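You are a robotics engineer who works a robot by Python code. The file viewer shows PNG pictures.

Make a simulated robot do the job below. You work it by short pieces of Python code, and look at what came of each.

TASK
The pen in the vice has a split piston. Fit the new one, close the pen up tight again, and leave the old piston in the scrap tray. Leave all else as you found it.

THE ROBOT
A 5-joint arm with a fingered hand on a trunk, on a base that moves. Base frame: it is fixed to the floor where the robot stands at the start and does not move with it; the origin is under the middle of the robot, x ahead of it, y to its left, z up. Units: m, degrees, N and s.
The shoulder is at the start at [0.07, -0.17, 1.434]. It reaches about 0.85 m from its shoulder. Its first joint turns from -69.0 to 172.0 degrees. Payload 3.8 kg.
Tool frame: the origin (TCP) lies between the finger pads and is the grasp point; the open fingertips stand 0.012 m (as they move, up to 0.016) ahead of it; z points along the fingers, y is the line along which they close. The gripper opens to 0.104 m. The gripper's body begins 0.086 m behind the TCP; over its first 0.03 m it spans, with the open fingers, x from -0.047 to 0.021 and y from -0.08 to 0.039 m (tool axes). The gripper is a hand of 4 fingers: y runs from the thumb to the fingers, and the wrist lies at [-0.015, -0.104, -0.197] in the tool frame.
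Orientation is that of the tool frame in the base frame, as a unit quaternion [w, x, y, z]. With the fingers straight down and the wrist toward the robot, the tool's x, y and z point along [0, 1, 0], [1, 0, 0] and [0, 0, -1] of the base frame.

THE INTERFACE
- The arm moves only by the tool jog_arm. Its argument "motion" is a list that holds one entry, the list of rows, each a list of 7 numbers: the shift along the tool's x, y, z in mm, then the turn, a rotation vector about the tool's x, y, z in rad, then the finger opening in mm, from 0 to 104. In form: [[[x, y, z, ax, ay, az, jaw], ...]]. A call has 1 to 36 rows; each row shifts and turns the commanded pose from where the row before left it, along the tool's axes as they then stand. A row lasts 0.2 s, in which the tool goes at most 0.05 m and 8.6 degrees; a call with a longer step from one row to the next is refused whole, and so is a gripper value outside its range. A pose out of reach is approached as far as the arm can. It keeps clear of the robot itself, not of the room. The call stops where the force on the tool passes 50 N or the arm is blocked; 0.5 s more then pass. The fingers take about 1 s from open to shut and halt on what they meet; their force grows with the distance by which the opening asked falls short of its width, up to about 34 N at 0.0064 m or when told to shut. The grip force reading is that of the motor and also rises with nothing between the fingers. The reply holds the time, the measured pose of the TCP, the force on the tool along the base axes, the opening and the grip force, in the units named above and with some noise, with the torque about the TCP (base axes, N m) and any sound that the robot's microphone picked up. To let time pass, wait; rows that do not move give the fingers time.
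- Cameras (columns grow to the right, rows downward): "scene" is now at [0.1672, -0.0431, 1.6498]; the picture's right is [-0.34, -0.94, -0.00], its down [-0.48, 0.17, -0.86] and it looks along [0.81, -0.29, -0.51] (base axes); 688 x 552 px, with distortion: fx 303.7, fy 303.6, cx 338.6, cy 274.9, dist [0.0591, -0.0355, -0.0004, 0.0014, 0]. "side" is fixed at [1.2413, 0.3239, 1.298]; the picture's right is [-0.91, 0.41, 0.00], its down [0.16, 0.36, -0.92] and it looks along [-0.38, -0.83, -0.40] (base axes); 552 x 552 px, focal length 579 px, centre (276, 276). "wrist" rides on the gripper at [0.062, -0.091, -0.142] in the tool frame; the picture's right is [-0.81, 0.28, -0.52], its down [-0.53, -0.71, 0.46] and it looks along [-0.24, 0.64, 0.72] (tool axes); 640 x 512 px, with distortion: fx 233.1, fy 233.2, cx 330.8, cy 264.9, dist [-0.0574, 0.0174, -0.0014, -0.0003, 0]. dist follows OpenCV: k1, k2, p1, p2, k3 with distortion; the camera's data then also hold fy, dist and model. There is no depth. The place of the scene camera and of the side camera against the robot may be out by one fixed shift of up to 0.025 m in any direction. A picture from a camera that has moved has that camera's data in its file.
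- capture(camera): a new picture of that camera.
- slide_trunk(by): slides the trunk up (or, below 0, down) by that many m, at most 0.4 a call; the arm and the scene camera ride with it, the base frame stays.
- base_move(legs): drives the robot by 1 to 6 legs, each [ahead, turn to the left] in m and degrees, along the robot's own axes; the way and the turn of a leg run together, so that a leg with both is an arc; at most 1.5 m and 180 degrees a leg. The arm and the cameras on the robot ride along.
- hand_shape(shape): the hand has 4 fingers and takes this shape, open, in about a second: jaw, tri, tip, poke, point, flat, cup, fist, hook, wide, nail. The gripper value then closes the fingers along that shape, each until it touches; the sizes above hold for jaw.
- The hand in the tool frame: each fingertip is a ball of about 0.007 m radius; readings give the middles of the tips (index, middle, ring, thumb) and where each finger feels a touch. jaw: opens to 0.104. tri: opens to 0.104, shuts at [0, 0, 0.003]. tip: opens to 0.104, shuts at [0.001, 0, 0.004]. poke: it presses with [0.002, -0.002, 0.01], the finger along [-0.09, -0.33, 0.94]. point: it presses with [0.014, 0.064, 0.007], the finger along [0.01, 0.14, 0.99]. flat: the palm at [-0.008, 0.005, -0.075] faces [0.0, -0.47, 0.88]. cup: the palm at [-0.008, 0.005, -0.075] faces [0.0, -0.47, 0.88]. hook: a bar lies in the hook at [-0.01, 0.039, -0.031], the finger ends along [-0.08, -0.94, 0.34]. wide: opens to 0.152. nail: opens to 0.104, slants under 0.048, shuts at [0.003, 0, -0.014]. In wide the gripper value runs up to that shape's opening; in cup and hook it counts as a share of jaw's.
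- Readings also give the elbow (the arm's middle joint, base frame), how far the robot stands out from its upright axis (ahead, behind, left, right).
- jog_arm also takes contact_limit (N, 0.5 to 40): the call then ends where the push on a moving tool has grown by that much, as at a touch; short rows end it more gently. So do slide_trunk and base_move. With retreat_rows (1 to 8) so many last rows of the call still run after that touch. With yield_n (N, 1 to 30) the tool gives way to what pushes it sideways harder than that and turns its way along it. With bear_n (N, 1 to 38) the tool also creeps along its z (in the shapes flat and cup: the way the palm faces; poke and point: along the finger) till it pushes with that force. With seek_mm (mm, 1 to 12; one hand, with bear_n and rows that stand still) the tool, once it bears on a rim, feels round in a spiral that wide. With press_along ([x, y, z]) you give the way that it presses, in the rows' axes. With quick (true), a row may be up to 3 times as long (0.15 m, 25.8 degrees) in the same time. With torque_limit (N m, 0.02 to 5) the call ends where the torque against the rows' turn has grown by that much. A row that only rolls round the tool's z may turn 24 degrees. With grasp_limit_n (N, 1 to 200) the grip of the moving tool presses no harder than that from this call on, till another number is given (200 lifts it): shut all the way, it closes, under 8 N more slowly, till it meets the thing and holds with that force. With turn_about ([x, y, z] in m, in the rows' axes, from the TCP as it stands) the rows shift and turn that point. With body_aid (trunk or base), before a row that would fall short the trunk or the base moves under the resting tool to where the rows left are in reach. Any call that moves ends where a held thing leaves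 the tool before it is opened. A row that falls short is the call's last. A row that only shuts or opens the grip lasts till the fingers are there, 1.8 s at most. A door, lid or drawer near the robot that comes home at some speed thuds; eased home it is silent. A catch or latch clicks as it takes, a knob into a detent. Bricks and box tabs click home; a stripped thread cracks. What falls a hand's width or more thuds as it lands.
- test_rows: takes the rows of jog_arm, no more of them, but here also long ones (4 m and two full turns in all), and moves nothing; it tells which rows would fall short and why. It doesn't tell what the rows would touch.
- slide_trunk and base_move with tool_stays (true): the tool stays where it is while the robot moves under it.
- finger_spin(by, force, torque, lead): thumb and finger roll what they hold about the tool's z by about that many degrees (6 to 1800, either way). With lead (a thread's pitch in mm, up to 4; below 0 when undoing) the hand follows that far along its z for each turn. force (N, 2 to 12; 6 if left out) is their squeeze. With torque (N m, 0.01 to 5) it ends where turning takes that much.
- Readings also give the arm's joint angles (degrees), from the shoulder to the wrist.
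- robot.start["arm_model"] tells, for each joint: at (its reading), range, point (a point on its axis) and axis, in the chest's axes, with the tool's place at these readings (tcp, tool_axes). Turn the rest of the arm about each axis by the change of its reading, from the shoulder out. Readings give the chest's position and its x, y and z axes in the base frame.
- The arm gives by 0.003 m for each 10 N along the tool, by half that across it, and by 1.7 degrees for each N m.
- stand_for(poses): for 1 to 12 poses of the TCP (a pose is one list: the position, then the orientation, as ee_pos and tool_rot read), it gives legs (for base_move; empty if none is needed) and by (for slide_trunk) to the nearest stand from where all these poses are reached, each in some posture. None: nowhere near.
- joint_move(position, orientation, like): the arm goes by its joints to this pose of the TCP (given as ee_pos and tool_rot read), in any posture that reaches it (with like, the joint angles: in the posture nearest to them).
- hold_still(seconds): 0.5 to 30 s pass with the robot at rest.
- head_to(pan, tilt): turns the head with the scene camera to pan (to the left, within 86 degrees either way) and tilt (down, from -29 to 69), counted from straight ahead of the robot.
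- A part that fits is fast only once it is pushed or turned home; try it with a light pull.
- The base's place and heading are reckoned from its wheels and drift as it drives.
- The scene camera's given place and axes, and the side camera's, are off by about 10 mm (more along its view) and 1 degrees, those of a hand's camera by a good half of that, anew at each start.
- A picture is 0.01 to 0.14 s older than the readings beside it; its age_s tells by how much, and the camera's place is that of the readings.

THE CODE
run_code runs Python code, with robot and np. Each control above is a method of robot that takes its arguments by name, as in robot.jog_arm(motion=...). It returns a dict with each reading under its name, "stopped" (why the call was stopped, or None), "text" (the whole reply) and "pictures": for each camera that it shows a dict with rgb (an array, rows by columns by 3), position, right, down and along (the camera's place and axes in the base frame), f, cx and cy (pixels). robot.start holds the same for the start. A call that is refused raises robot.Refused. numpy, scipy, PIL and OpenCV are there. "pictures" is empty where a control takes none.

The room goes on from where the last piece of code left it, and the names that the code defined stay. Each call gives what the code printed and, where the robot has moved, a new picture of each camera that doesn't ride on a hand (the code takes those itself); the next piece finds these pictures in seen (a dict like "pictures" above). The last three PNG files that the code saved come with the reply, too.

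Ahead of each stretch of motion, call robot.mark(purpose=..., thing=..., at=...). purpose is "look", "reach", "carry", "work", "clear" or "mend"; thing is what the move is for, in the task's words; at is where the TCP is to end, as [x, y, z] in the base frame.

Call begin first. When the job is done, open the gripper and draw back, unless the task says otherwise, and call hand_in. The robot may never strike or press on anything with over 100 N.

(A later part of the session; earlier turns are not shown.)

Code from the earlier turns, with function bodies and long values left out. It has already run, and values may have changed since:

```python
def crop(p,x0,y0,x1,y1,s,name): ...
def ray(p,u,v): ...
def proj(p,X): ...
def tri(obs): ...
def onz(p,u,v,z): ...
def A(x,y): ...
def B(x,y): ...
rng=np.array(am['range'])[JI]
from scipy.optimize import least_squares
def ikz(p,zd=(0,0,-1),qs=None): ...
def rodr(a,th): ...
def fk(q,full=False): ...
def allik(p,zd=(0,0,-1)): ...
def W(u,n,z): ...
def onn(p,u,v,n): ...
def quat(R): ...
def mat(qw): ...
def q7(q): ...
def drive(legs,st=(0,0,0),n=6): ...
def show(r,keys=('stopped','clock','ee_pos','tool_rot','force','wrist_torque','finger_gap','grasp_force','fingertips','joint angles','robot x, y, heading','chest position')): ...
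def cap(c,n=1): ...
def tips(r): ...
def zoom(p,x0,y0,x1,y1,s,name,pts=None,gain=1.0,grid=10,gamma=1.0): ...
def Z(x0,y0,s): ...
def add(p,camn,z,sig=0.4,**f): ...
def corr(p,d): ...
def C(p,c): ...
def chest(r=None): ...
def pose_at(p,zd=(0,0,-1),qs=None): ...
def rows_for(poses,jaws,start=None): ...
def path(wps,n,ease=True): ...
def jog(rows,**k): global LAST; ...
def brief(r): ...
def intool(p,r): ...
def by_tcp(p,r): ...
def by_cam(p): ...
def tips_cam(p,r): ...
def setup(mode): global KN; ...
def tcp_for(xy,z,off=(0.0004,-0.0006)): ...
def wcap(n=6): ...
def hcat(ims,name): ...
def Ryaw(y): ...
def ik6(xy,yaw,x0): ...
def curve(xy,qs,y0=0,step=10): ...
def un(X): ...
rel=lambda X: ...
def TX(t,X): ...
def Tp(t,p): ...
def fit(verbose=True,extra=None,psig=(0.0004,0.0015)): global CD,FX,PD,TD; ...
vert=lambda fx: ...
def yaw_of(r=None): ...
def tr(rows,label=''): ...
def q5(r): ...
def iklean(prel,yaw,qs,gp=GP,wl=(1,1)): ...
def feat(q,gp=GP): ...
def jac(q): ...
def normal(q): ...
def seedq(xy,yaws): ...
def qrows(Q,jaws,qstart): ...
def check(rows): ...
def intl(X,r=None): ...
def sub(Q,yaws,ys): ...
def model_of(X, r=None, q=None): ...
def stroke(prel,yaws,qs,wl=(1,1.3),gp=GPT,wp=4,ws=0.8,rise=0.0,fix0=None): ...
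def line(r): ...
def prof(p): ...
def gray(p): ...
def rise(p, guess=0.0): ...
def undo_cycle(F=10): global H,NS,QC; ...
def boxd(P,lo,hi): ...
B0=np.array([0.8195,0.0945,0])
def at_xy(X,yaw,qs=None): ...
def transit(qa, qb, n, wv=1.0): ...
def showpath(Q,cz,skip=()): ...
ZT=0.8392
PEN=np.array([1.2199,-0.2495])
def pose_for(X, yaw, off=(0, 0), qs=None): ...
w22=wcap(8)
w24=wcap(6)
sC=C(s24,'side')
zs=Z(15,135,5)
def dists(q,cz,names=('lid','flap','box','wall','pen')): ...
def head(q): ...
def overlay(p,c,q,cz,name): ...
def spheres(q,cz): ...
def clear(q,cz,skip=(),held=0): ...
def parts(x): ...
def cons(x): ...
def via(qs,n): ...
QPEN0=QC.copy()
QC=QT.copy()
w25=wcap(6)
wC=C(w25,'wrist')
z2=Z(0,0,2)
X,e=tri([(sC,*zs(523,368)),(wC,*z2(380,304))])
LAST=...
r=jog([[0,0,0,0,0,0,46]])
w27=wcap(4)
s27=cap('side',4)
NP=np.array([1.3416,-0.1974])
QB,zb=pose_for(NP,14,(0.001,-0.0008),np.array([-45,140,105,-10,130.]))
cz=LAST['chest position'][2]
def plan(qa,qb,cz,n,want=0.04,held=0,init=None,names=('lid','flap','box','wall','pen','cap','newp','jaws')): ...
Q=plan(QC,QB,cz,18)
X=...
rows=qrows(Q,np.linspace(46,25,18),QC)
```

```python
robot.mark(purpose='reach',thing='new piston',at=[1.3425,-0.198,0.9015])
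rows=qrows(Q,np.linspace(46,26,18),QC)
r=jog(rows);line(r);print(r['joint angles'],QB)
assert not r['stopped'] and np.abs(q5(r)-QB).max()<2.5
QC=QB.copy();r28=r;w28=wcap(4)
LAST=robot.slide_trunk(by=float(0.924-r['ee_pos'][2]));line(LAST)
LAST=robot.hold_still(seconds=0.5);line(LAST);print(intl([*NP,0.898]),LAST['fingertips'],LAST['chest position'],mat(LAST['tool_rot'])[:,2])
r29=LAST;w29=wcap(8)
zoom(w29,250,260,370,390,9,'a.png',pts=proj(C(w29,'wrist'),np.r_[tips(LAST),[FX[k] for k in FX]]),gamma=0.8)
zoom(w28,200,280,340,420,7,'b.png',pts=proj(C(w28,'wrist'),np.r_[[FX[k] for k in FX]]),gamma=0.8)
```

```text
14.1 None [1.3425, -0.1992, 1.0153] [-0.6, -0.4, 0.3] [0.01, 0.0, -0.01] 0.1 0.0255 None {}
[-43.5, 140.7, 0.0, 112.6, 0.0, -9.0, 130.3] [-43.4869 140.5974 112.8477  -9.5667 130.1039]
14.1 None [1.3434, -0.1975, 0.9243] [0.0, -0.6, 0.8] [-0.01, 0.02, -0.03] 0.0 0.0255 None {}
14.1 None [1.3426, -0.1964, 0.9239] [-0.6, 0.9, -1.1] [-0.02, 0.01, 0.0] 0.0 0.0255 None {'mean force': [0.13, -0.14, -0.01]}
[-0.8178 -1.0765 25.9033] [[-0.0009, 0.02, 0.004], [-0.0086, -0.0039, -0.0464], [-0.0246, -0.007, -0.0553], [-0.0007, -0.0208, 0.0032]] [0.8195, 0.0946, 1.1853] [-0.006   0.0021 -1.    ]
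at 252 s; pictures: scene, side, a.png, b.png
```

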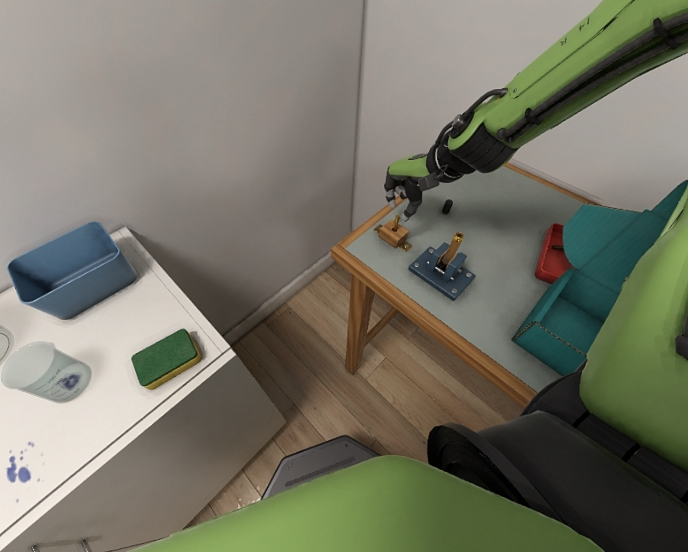

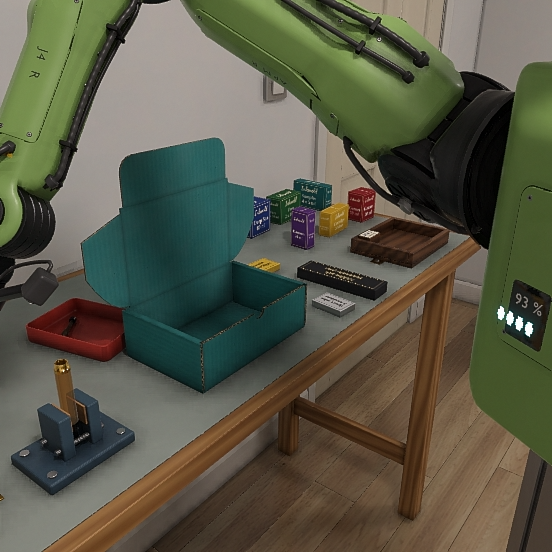

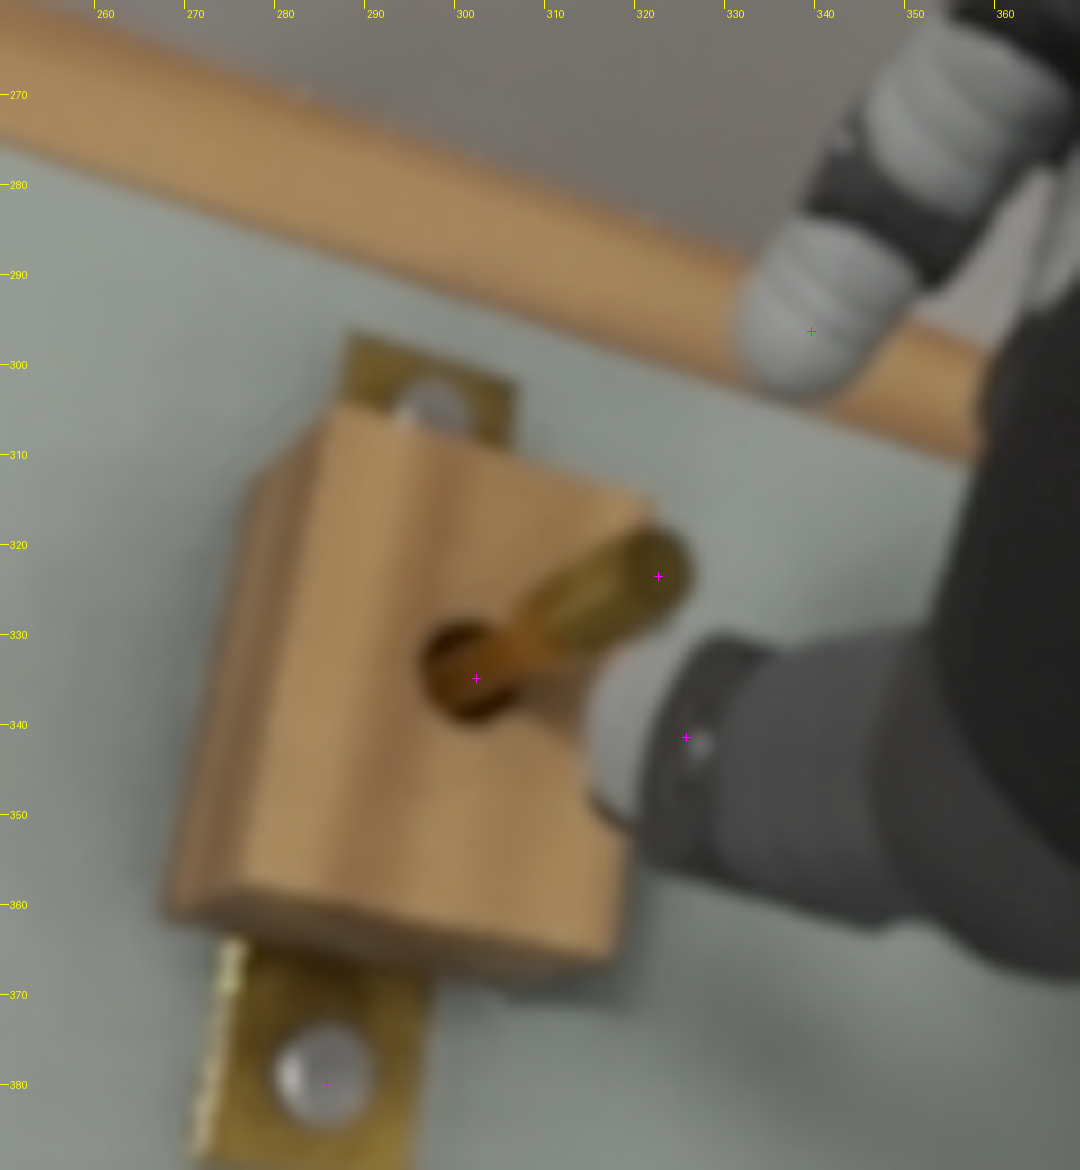

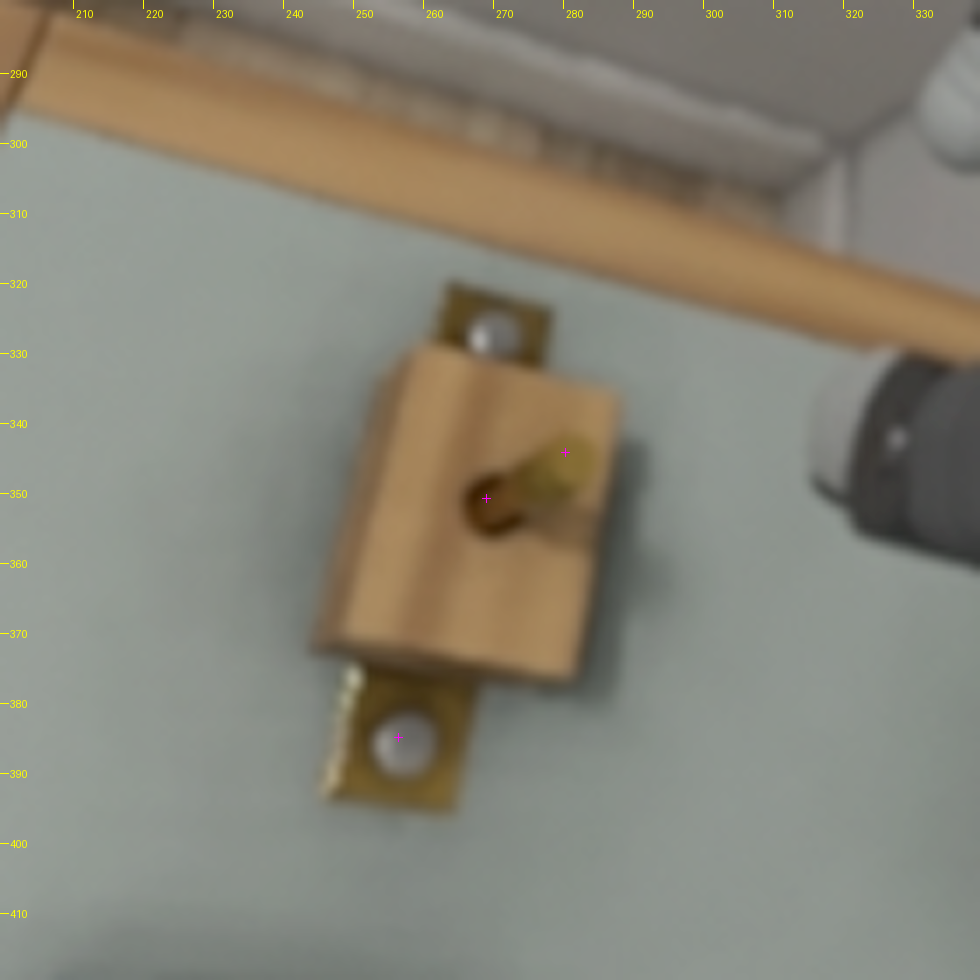

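```python
def nudge(d,yaw=None):
    # upright pose shifted by d (base x,y) from the commanded one
    F=feat(QC,np.zeros(3));q,e,z=ik6(F[:2]/1000+np.array(d),F[3] if yaw is None else yaw,QC);assert e<1e-3
    return q,z-F[2]/1000
LAST=robot.slide_trunk(by=-0.0218);line(LAST)
qn,dz=nudge((Ryaw(14)@[-0.001,0,0])[:2]);print(dz)
r=jog(qrows([qn,qn,qn],[26,26,0],QC),grasp_limit_n=16);QC=qn;line(r)
LAST=robot.hold_still(seconds=0.5);line(LAST);print(intl([*NP,0.898]),LAST['fingertips'],LAST['chest position'],mat(LAST['tool_rot'])[:,2])
r30=LAST;w30=wcap(8)
hcat([zoom(w22,280,280,360,360,9,None,gamma=0.7),zoom(w30,280,280,360,360,9,None,pts=proj(C(w30,'wrist'),np.r_[tips(LAST),[FX[k] for k in FX]]),gamma=0.7)],'a.png')
```

```text
14.1 None [1.3425, -0.1966, 0.9041] [-0.1, -1.1, 0.4] [-0.01, 0.02, 0.0] 0.0 0.0255 None {}
-0.0003411571356166099
14.1 None [1.3432, -0.1992, 0.9021] [0.7, -0.1, 0.3] [0.02, 0.02, 0.02] 6.9 0.0028 None {'mean force': [0.1, -0.09, -0.03]}
14.1 None [1.3434, -0.1994, 0.902] [0.0, 0.0, 0.1] [0.02, 0.03, 0.02] 8.1 0.0 None {'mean force': [0.14, -0.51, 0.12]}
[ 2.3584 -1.2454  4.0158] [[0.002, 0.0052, 0.0054], [-0.0084, -0.0044, -0.0488], [-0.0257, -0.0069, -0.0564], [0.001, -0.0083, 0.0029]] [0.8193, 0.0954, 1.1635] [-0.0047  0.0037 -1.    ]
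at 256 s; pictures: scene, side, a.png
```

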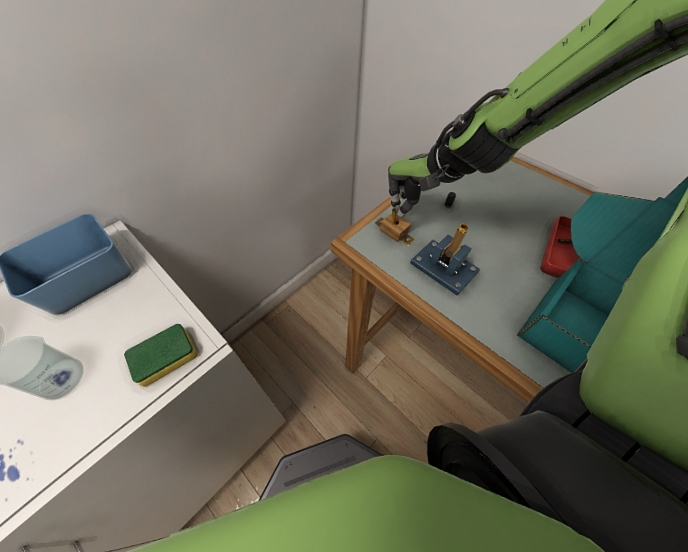

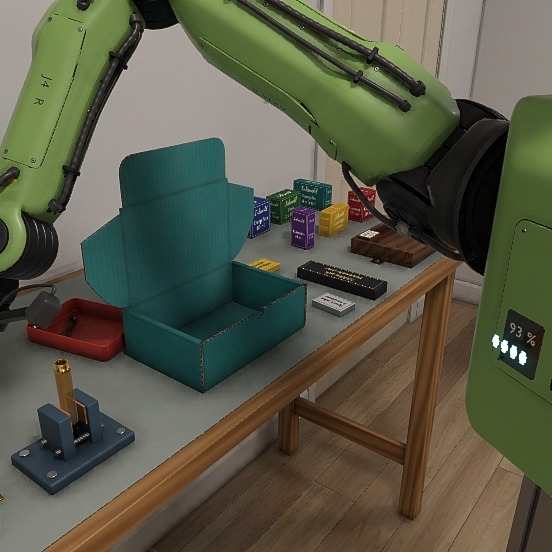

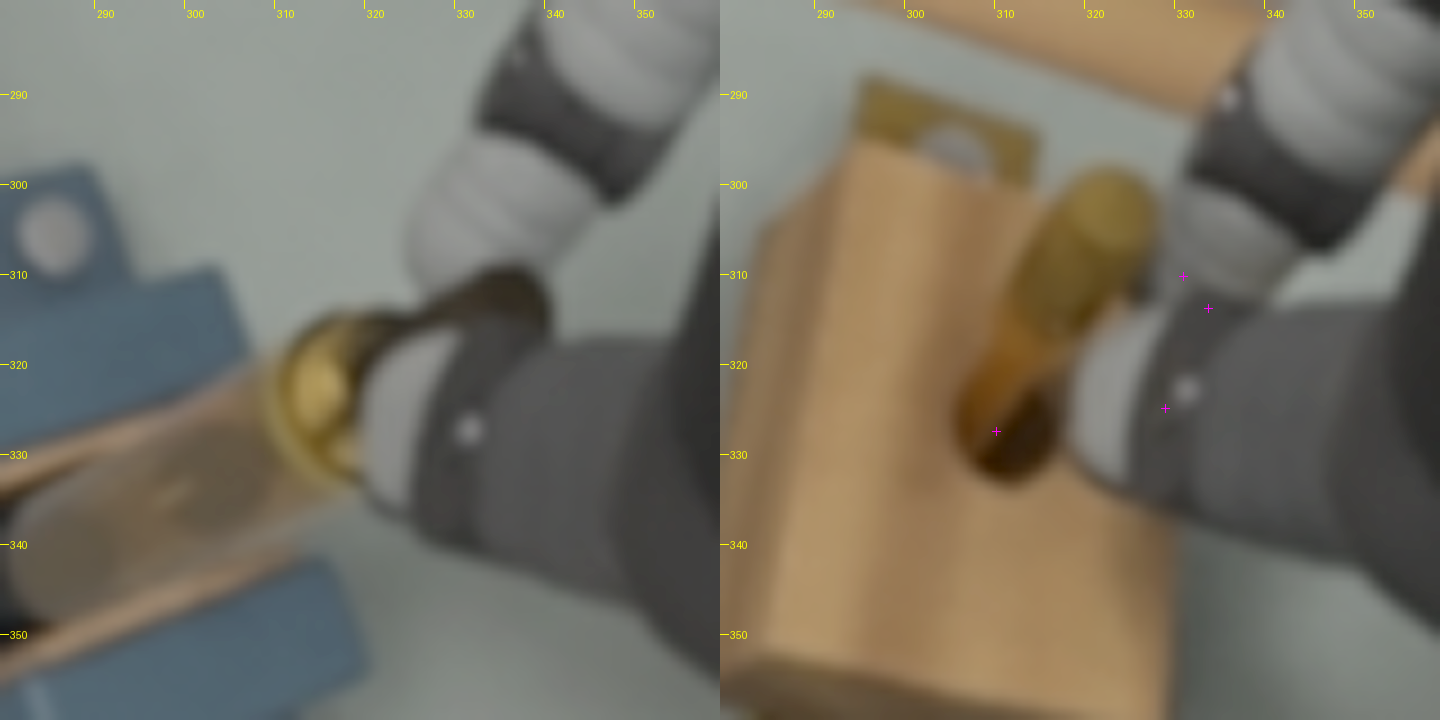

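```python
robot.mark(purpose='mend',thing='new piston',at=[1.341,-0.190,0.902])
X=onz(C(w30,'wrist'),322.7,303.3,0.9035);print('top before',X,intl(X))
r=jog([[0,0,0,0,0,0,22]]);line(r)
LAST=robot.hold_still(seconds=0.5);line(LAST);print(LAST['fingertips'],LAST['joint angles'],QC)
r31=LAST;w31=wcap(8);c31=cap('scene',8)
zoom(w31,280,280,360,360,12,'a.png',pts=proj(C(w31,'wrist'),np.r_[tips(LAST),[FX[k] for k in FX]]),gamma=0.7)
zoom(c31,365,190,425,260,14,'b.png',pts=proj(C(c31,'scene'),np.r_[tips(LAST),[FX[k] for k in FX]]),gamma=0.7)
```

```text
top before [ 1.3424 -0.1861  0.9035] [13.1253  2.2778 -1.4463]
14.1 None [1.3433, -0.1992, 0.902] [0.0, 1.0, -0.2] [0.0, -0.01, 0.01] 0.1 0.0228 None {'mean force': [-0.1, -0.14, -0.13]}
14.1 None [1.3433, -0.1992, 0.902] [-0.7, 0.3, 0.2] [0.01, -0.03, 0.0] 0.2 0.0232 None {'mean force': [0.16, 0.08, -0.05]}
[[0.0, 0.0185, 0.0042], [-0.0097, -0.0046, -0.0468], [-0.0257, -0.0069, -0.0564], [-0.0001, -0.0186, 0.002]] [-43.6, 140.5, 0.0, 112.4, 0.0, -8.9, 130.1] [-43.5387 140.4578 112.687   -9.446  129.9604]
at 257 s; pictures: scene, side, a.png, b.png
```

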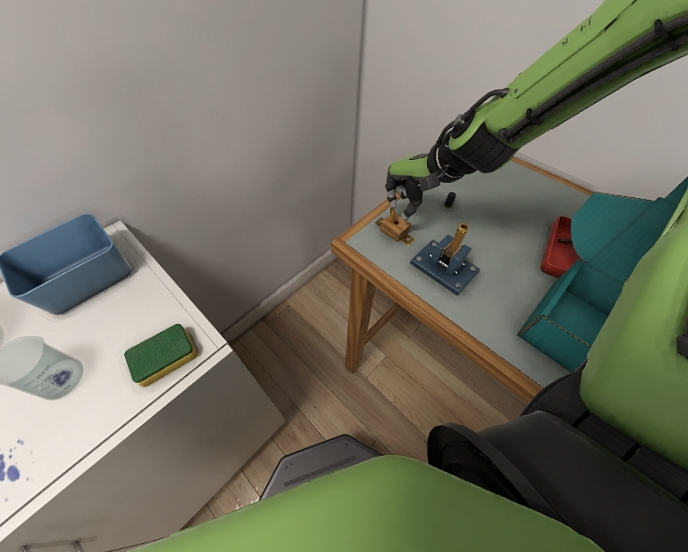

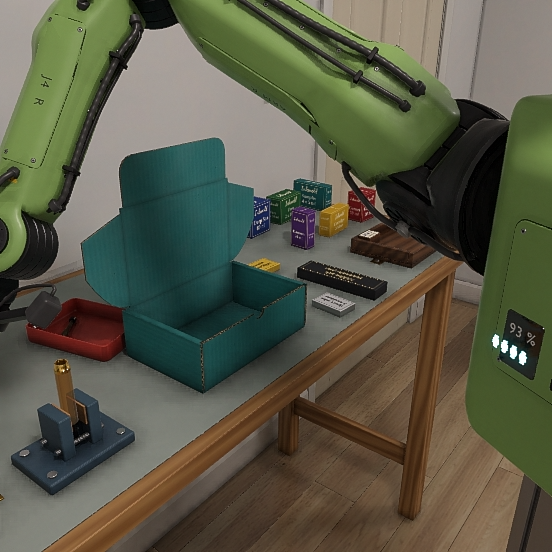

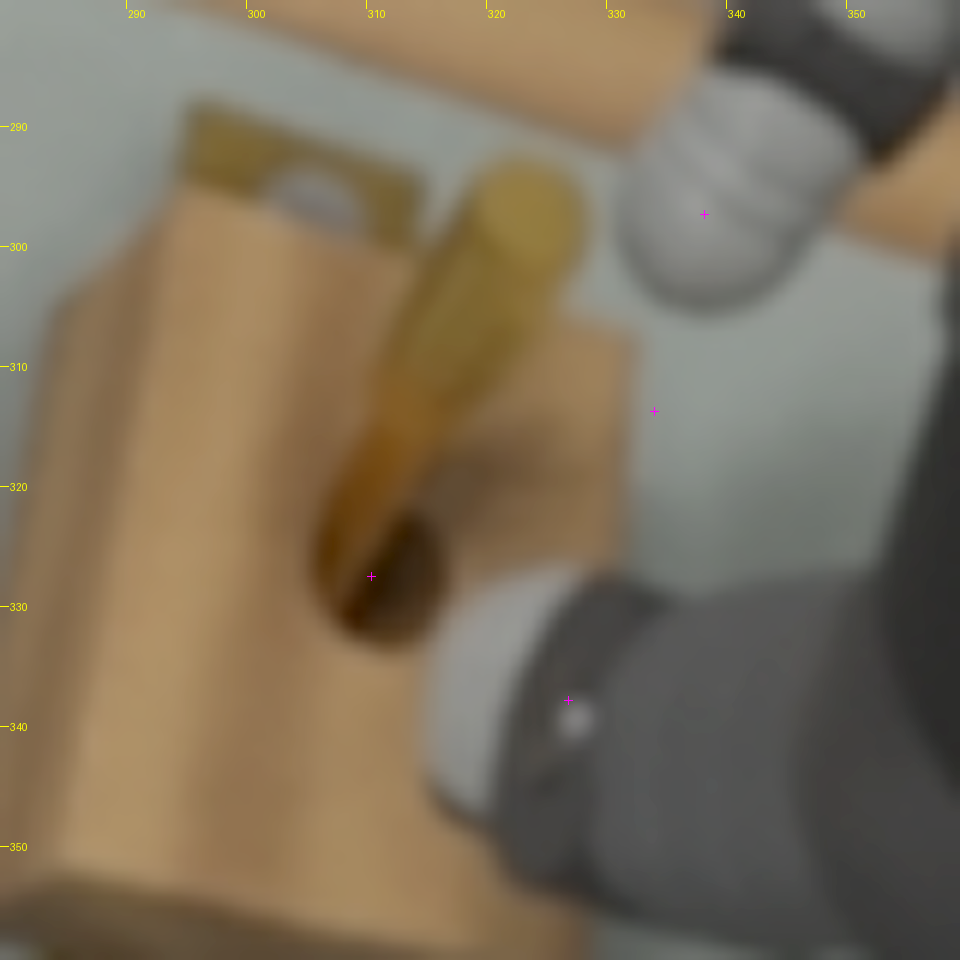

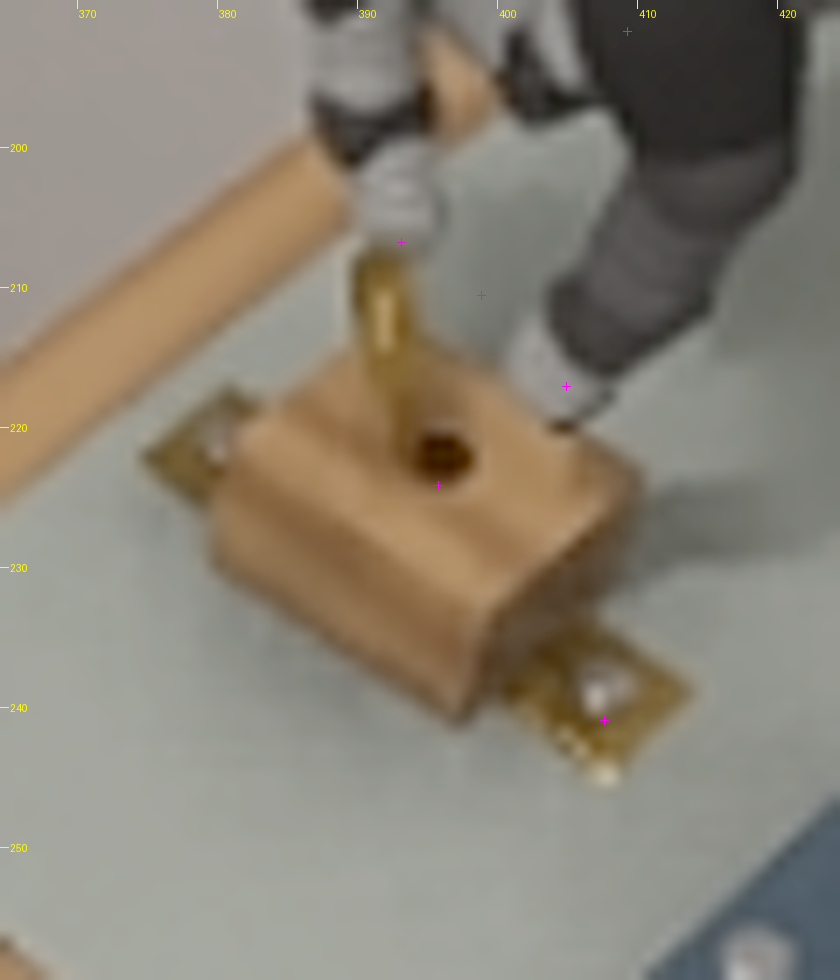

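```python
wC=C(w31,'wrist');zz=Z(280,280,12)
hole=onz(wC,*zz(378,578),FX['hole'][2]);print('hole seen',hole,FX['hole'])
o,d=ray(wC,*zz(530,209));piv=np.array([*hole[:2],0.8485])
ts=np.linspace(0.14,0.21,1400);Pp=o+ts[:,None]*d;TOP=Pp[np.argmin(np.abs(np.linalg.norm(Pp-piv,axis=1)-0.056))]
axd=(TOP-piv)/0.056;print(TOP,intl(TOP),np.degrees(np.arccos(axd[2])))
cC=C(c31,'scene');sh=np.array(Z(365,190,14)(442,455))-proj(cC,hole)[0];print('scene check',proj(cC,TOP)[0]+sh,Z(365,190,14)(382,265))
zoom(w31,280,280,360,360,12,'a.png',pts=proj(wC,[piv+axd*s for s in (0.018,0.028,0.038,0.048,0.056)]),gamma=0.7)
G=piv+axd*(0.8962-piv[2])/axd[2];print('grip',G,intl(G))
def goto_q(Ptcp,qs,yaw0,wy=0.3,lean=(0,0)):
    # joints for a TCP place (base frame, tied to the present reading), upright, yaw as near yaw0 as can be
    Pm=model_of(Ptcp)*1000
    f=lambda q:(feat(q,np.zeros(3))-np.r_[Pm,yaw0,lean])*[10,10,10,wy,3,3]
    s=least_squares(f,qs,bounds=(rng[:,0]+1,rng[:,1]-1.5));return s.x,feat(s.x,np.zeros(3))[3:]
Pt=G-Ryaw(9)@[0.0005,-0.0006,0.0033];qg,F=goto_q(Pt,QC,10);print(Pt,qg,F)
```

```text
hole seen [ 1.3415 -0.1978  0.8663] [ 1.3413 -0.1974  0.8663]
[ 1.3481 -0.1839  0.9024] [13.6826  8.3366 -0.3251] 15.894433744078706
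scene check [391.4031 208.7087] (391.82142857142856, 208.46428571428572)
grip [ 1.3473 -0.1855  0.8962] [12.2897  7.2464  5.8315]
[ 1.348  -0.1859  0.8995] [-45.0244 145.2293 114.1143 -13.9659 137.9662] [ 9.5961 -0.0049 -0.0055]
at 257 s; pictures: a.png
```

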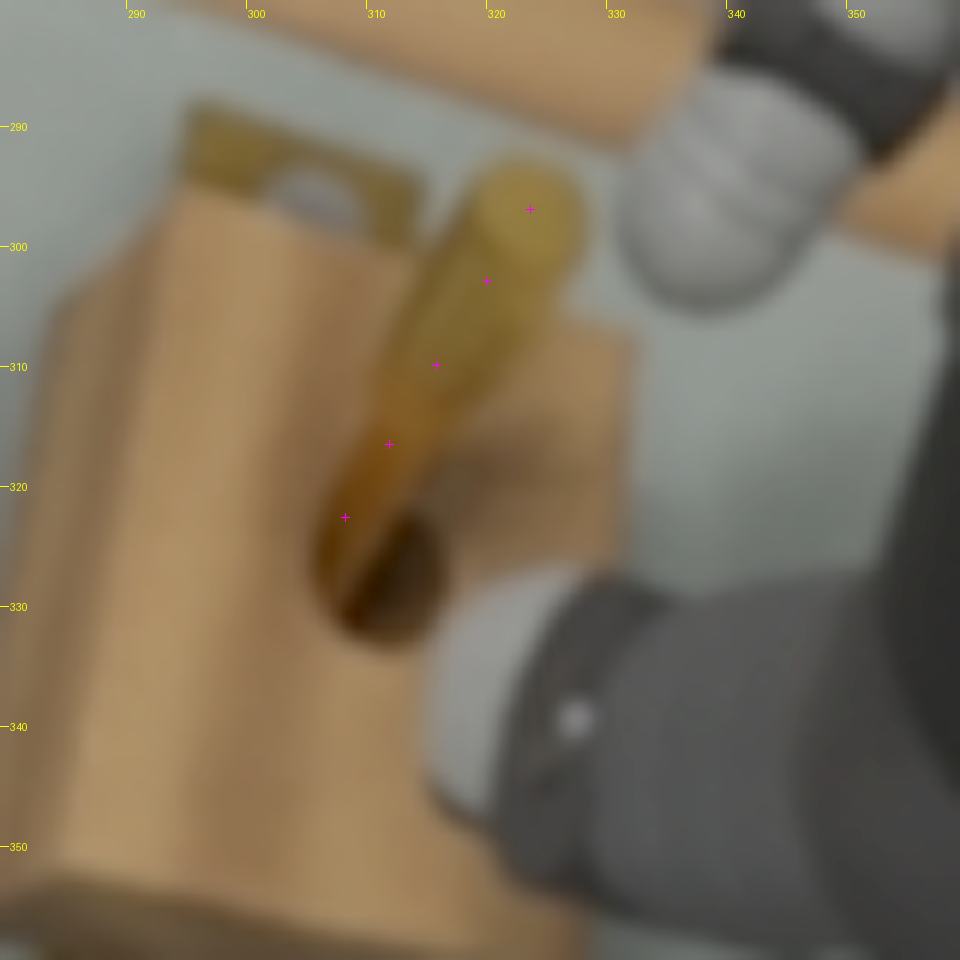

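```python
Q=[QC+(qg-QC)*s for s in (0.3,0.75,1.0)]
rows=qrows(Q,[22]*3,QC);assert check(rows)
r=jog(rows);QC=qg.copy();line(r)
LAST=robot.hold_still(seconds=0.5);line(LAST);print(LAST['fingertips'],LAST['joint angles'],intl(G))
r32=LAST;w32=wcap(8);wC=C(w32,'wrist')
zoom(w32,290,280,370,360,12,'a.png',pts=proj(wC,np.r_[tips(LAST),[hole,TOP,G]]),gamma=0.7)
```

```text
every row is in reach
9.7 None [1.3469, -0.1862, 0.8992] [0.1, -0.1, -1.4] [0.01, -0.01, 0.01] 0.0 0.0232 None {}
9.7 None [1.3468, -0.1858, 0.8991] [-0.8, 0.3, 0.5] [-0.02, 0.0, -0.04] 0.1 0.0232 None {'mean force': [0.05, 0.04, -0.09]}
[[0.0, 0.0185, 0.0042], [-0.0097, -0.0046, -0.0468], [-0.0257, -0.0069, -0.0564], [-0.0001, -0.0186, 0.002]] [-45.1, 145.3, 0.0, 113.8, 0.0, -13.3, 138.0] [0.1992 0.5712 2.8988]
at 259 s; pictures: scene, side, a.png
```

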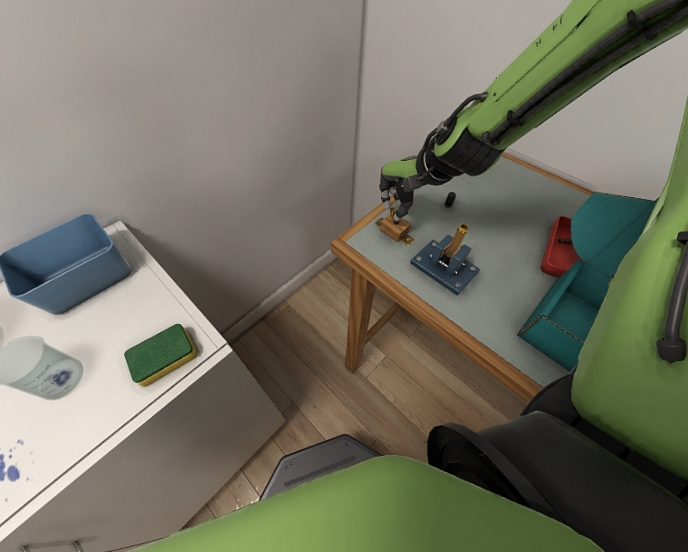

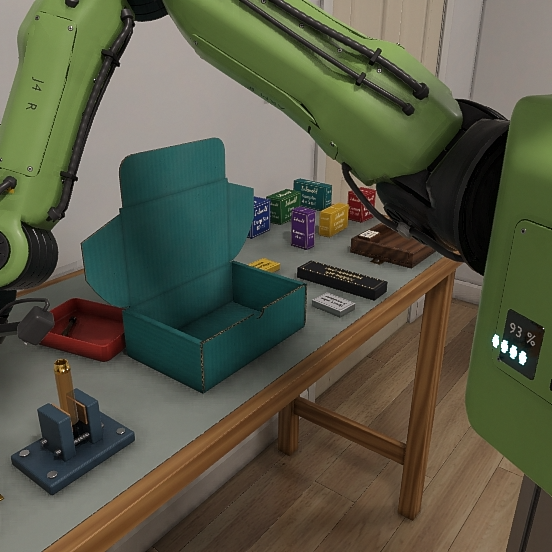

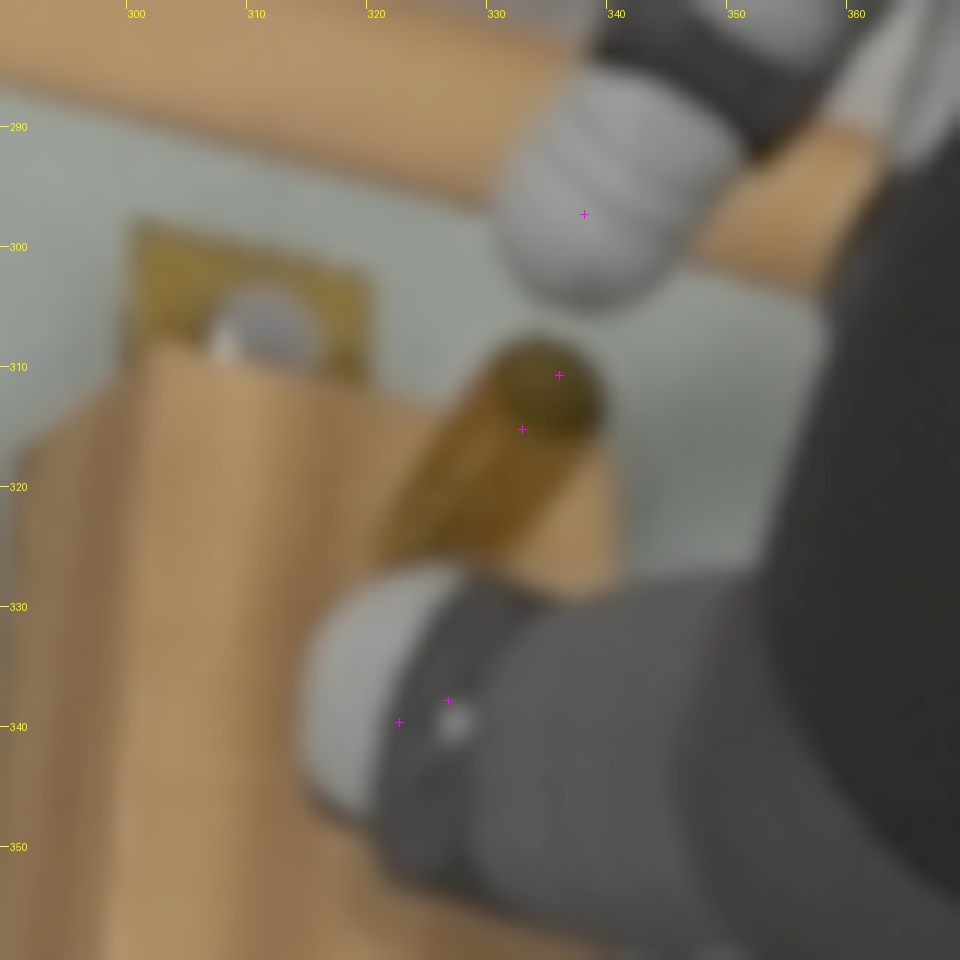

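```python
r=jog([[0,0,0,0,0,0,0]],grasp_limit_n=7);line(r)
if not r.get('touch'): r=jog([[0,0,0,0,0,0,0]]*2);line(r)
print(r['fingertips'])
r33=LAST;w33=wcap(8);wC=C(w33,'wrist')
zoom(w33,290,280,370,360,12,'a.png',pts=proj(wC,np.r_[tips(LAST),[hole,TOP,G]]),gamma=0.7)
```

```text
9.7 None [1.3465, -0.1861, 0.8989] [-0.1, -0.4, -0.2] [-0.02, 0.01, -0.03] 6.6 0.004 [[0.001, 0.0027, 0.0034], None, None, [0.0002, -0.0072, 0.0044]] {'mean force': [-0.23, -0.04, -0.06]}
[[0.0011, 0.0065, 0.0035], [-0.0094, -0.0035, -0.0477], [-0.0252, -0.0073, -0.0557], [0.0002, -0.013, 0.0029]]
at 260 s; pictures: scene, side, a.png
```

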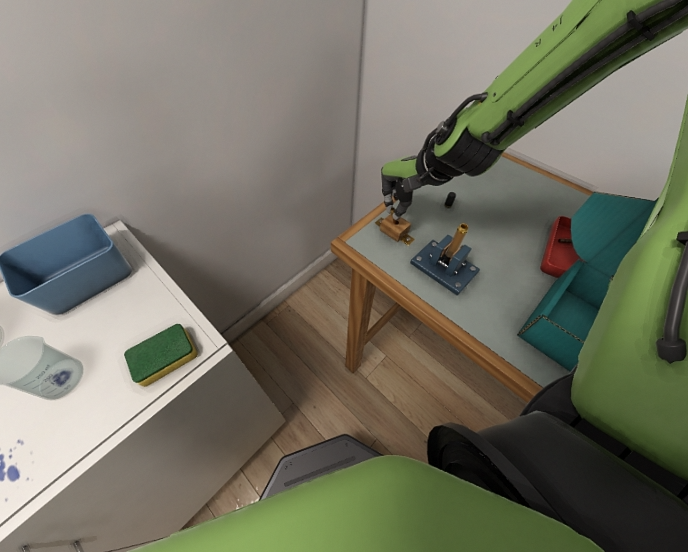

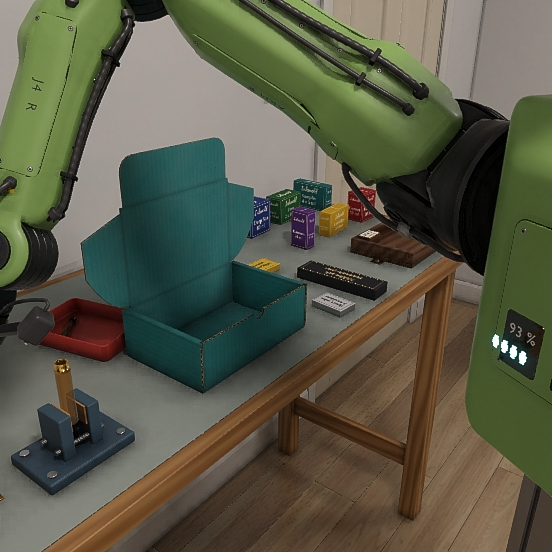

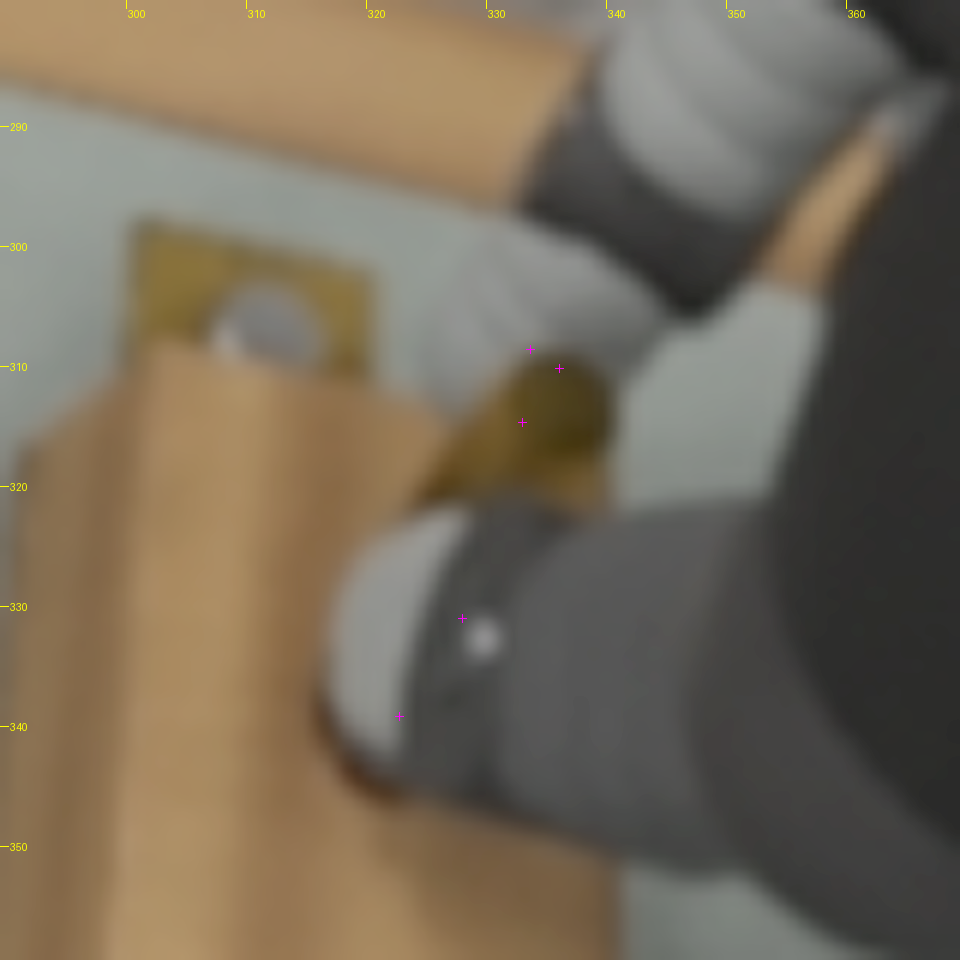

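```python
Pt=np.array([*hole[:2],0.902])-Ryaw(13.5)@[0.0006,-0.0023,0];qg,F=goto_q(Pt,QC,13.5);print(Pt,qg,F)
Q=[QC+(qg-QC)*s for s in (0.15,0.4,0.7,0.9,1.0)]
rows=qrows(Q,[0]*5,QC);assert check(rows)
r=jog(rows);QC=qg.copy();line(r)
LAST=robot.hold_still(seconds=0.5);line(LAST);print(LAST['fingertips'],LAST['joint angles'],intl([*hole[:2],0.899]))
r34=LAST;w34=wcap(8);wC=C(w34,'wrist');c34=cap('scene',8)
zoom(w34,285,280,365,360,12,'a.png',pts=proj(wC,np.r_[tips(LAST),[[*hole[:2],z] for z in (0.8663,0.875,0.885,0.9045)]]),gamma=0.7)
zoom(c34,365,190,425,260,14,'b.png',gamma=0.7)
```

```text
[ 1.3439 -0.1979  0.902 ] [-43.7296 141.3059 112.6536  -9.913  131.3755] [13.2266 -0.0032 -0.0041]
every row is in reach
13.1 None [1.3453, -0.1962, 0.9034] [0.4, 0.4, -0.8] [0.0, 0.0, 0.0] 6.7 0.0028 [[0.0005, 0.0027, 0.0038], None, None, [0.0002, -0.0066, 0.0026]] {}
13.1 None [1.3452, -0.1963, 0.9033] [-0.4, 0.2, -1.0] [0.01, 0.01, -0.02] 7.1 0.0028 [[0.0011, 0.0013, 0.0036], None, None, [0.0003, -0.007, 0.003]] {'mean force': [-0.03, 0.7, -0.53]}
[[0.0024, 0.0074, 0.0042], [-0.0096, -0.0034, -0.0589], [-0.0251, -0.0054, -0.065], [0.0002, -0.013, 0.0029]] [-43.7, 141.2, 0.0, 112.5, 0.0, -9.7, 131.6] [-0.6761 -3.9328  4.2969]
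at 262 s; pictures: scene, side, a.png, b.png
```

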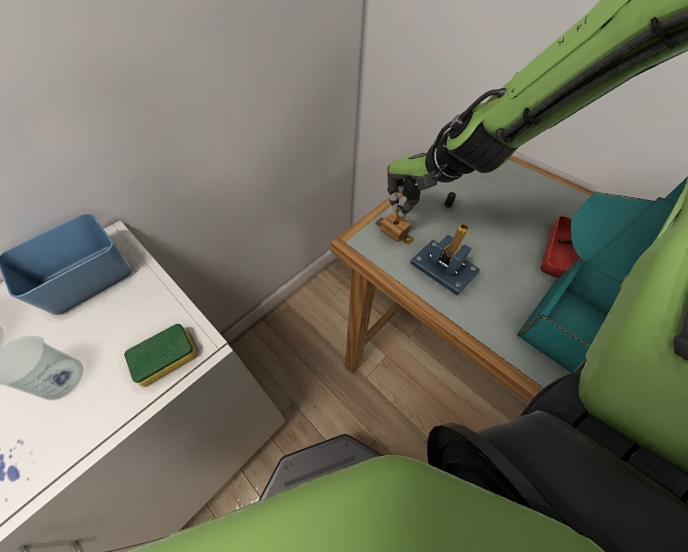

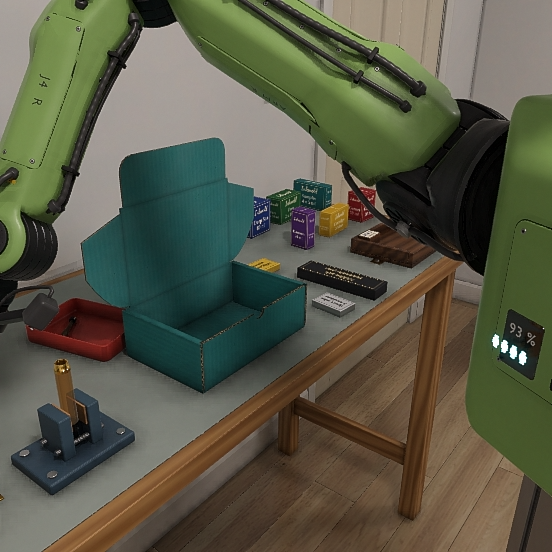

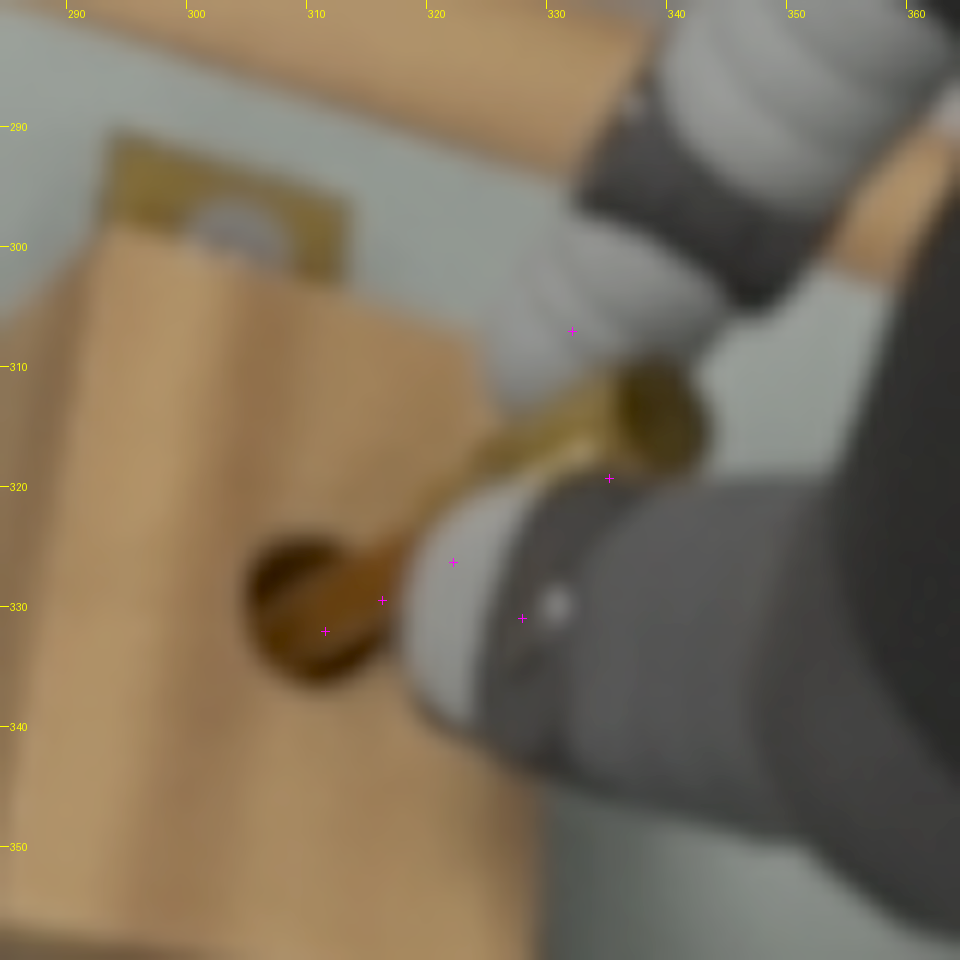

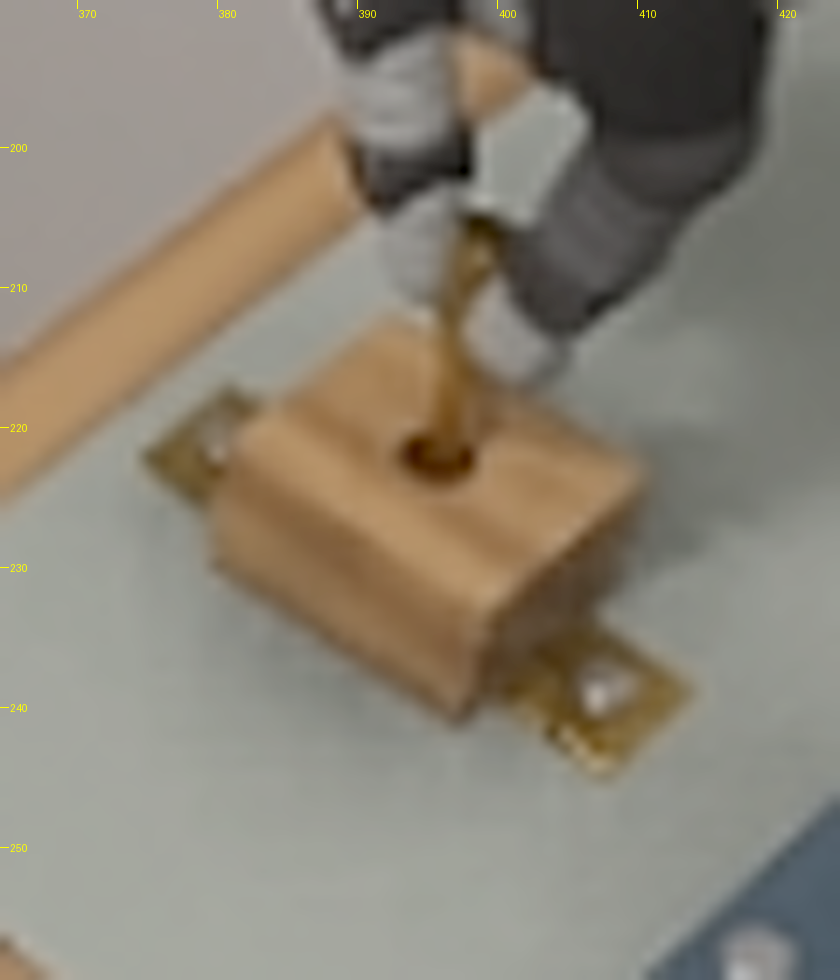

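```python
robot.mark(purpose='carry',thing='new piston',at=[1.222,-0.2505,1.022])
LAST=robot.slide_trunk(by=0.026,contact_limit=3);line(LAST)
assert not LAST['stopped']
w35=wcap(6)
LAST=robot.slide_trunk(by=float(1.411-LAST['chest position'][2]));line(LAST);print(LAST['chest position'])
w36=wcap(6)
QPEN,zpen=pose_for(PEN,-17,(0.0007,-0.0022),QPEN0)
Q=transit(QC,QPEN,10);cz=LAST['chest position'][2]
for q in Q:
    F=feat(q,np.zeros(3));X=F[:3]/1000+[B0[0],B0[1],cz];print(q.round(0),un(X).round(3),F[3:].round(1),clear(q,cz,held=0.056))
rows=qrows(Q,[0]*10,QC);ok=check(rows)
hcat([zoom(p,285,290,355,355,8,None,gamma=0.7) for p in (w24,w35,w36)],'a.png')
```

```text
13.1 None [1.3453, -0.197, 0.9283] [0.1, 0.4, 0.4] [-0.01, 0.02, -0.02] 7.1 0.0021 [[0.0012, 0.0029, 0.0037], None, None, [0.0004, -0.0058, 0.0041]] {}
13.1 None [1.3466, -0.1973, 1.149] [-0.1, -0.2, 0.2] [0.04, 0.0, -0.02] 7.1 0.0021 [[0.0006, 0.0034, 0.0041], None, None, [-0.0001, -0.0056, 0.0043]] {}
[0.8186, 0.0937, 1.4105]
[-45. 140. 114. -12. 131.] [1.085 0.811 1.14 ] [12.   0.1  0.1] ('pen', 0.171, 36)
[-46. 138. 115. -16. 131.] [1.074 0.81  1.125] [10.   0.2  0.1] ('pen', 0.153, 36)
[-48. 136. 117. -20. 131.] [1.06  0.809 1.107] [7.  0.3 0.2] ('pen', 0.131, 36)
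[-51. 134. 119. -26. 132.] [1.044 0.807 1.089] [3.3 0.4 0.2] ('pen', 0.106, 36)
[-53. 132. 121. -31. 133.] [1.026 0.806 1.072] [-0.8  0.4  0.2] ('pen', 0.082, 36)
[-55. 130. 123. -36. 134.] [1.008 0.804 1.058] [-5.1  0.3  0.2] ('pen', 0.059, 36)
[-57. 128. 124. -41. 136.] [0.991 0.803 1.045] [-9.1  0.2  0.1] ('pen', 0.038, 36)
[-59. 127. 125. -45. 137.] [0.976 0.802 1.036] [-12.6   0.1   0.1] ('pen', 0.023, 36)
[-60. 125. 126. -47. 138.] [0.965 0.801 1.029] [-15.3   0.1   0. ] ('pen', 0.013, 36)
[-61. 125. 127. -49. 139.] [0.957 0.8   1.025] [-17.   0.   0.] ('pen', 0.009, 36)
every row is in reach
at 268 s; pictures: scene, side, a.png
```

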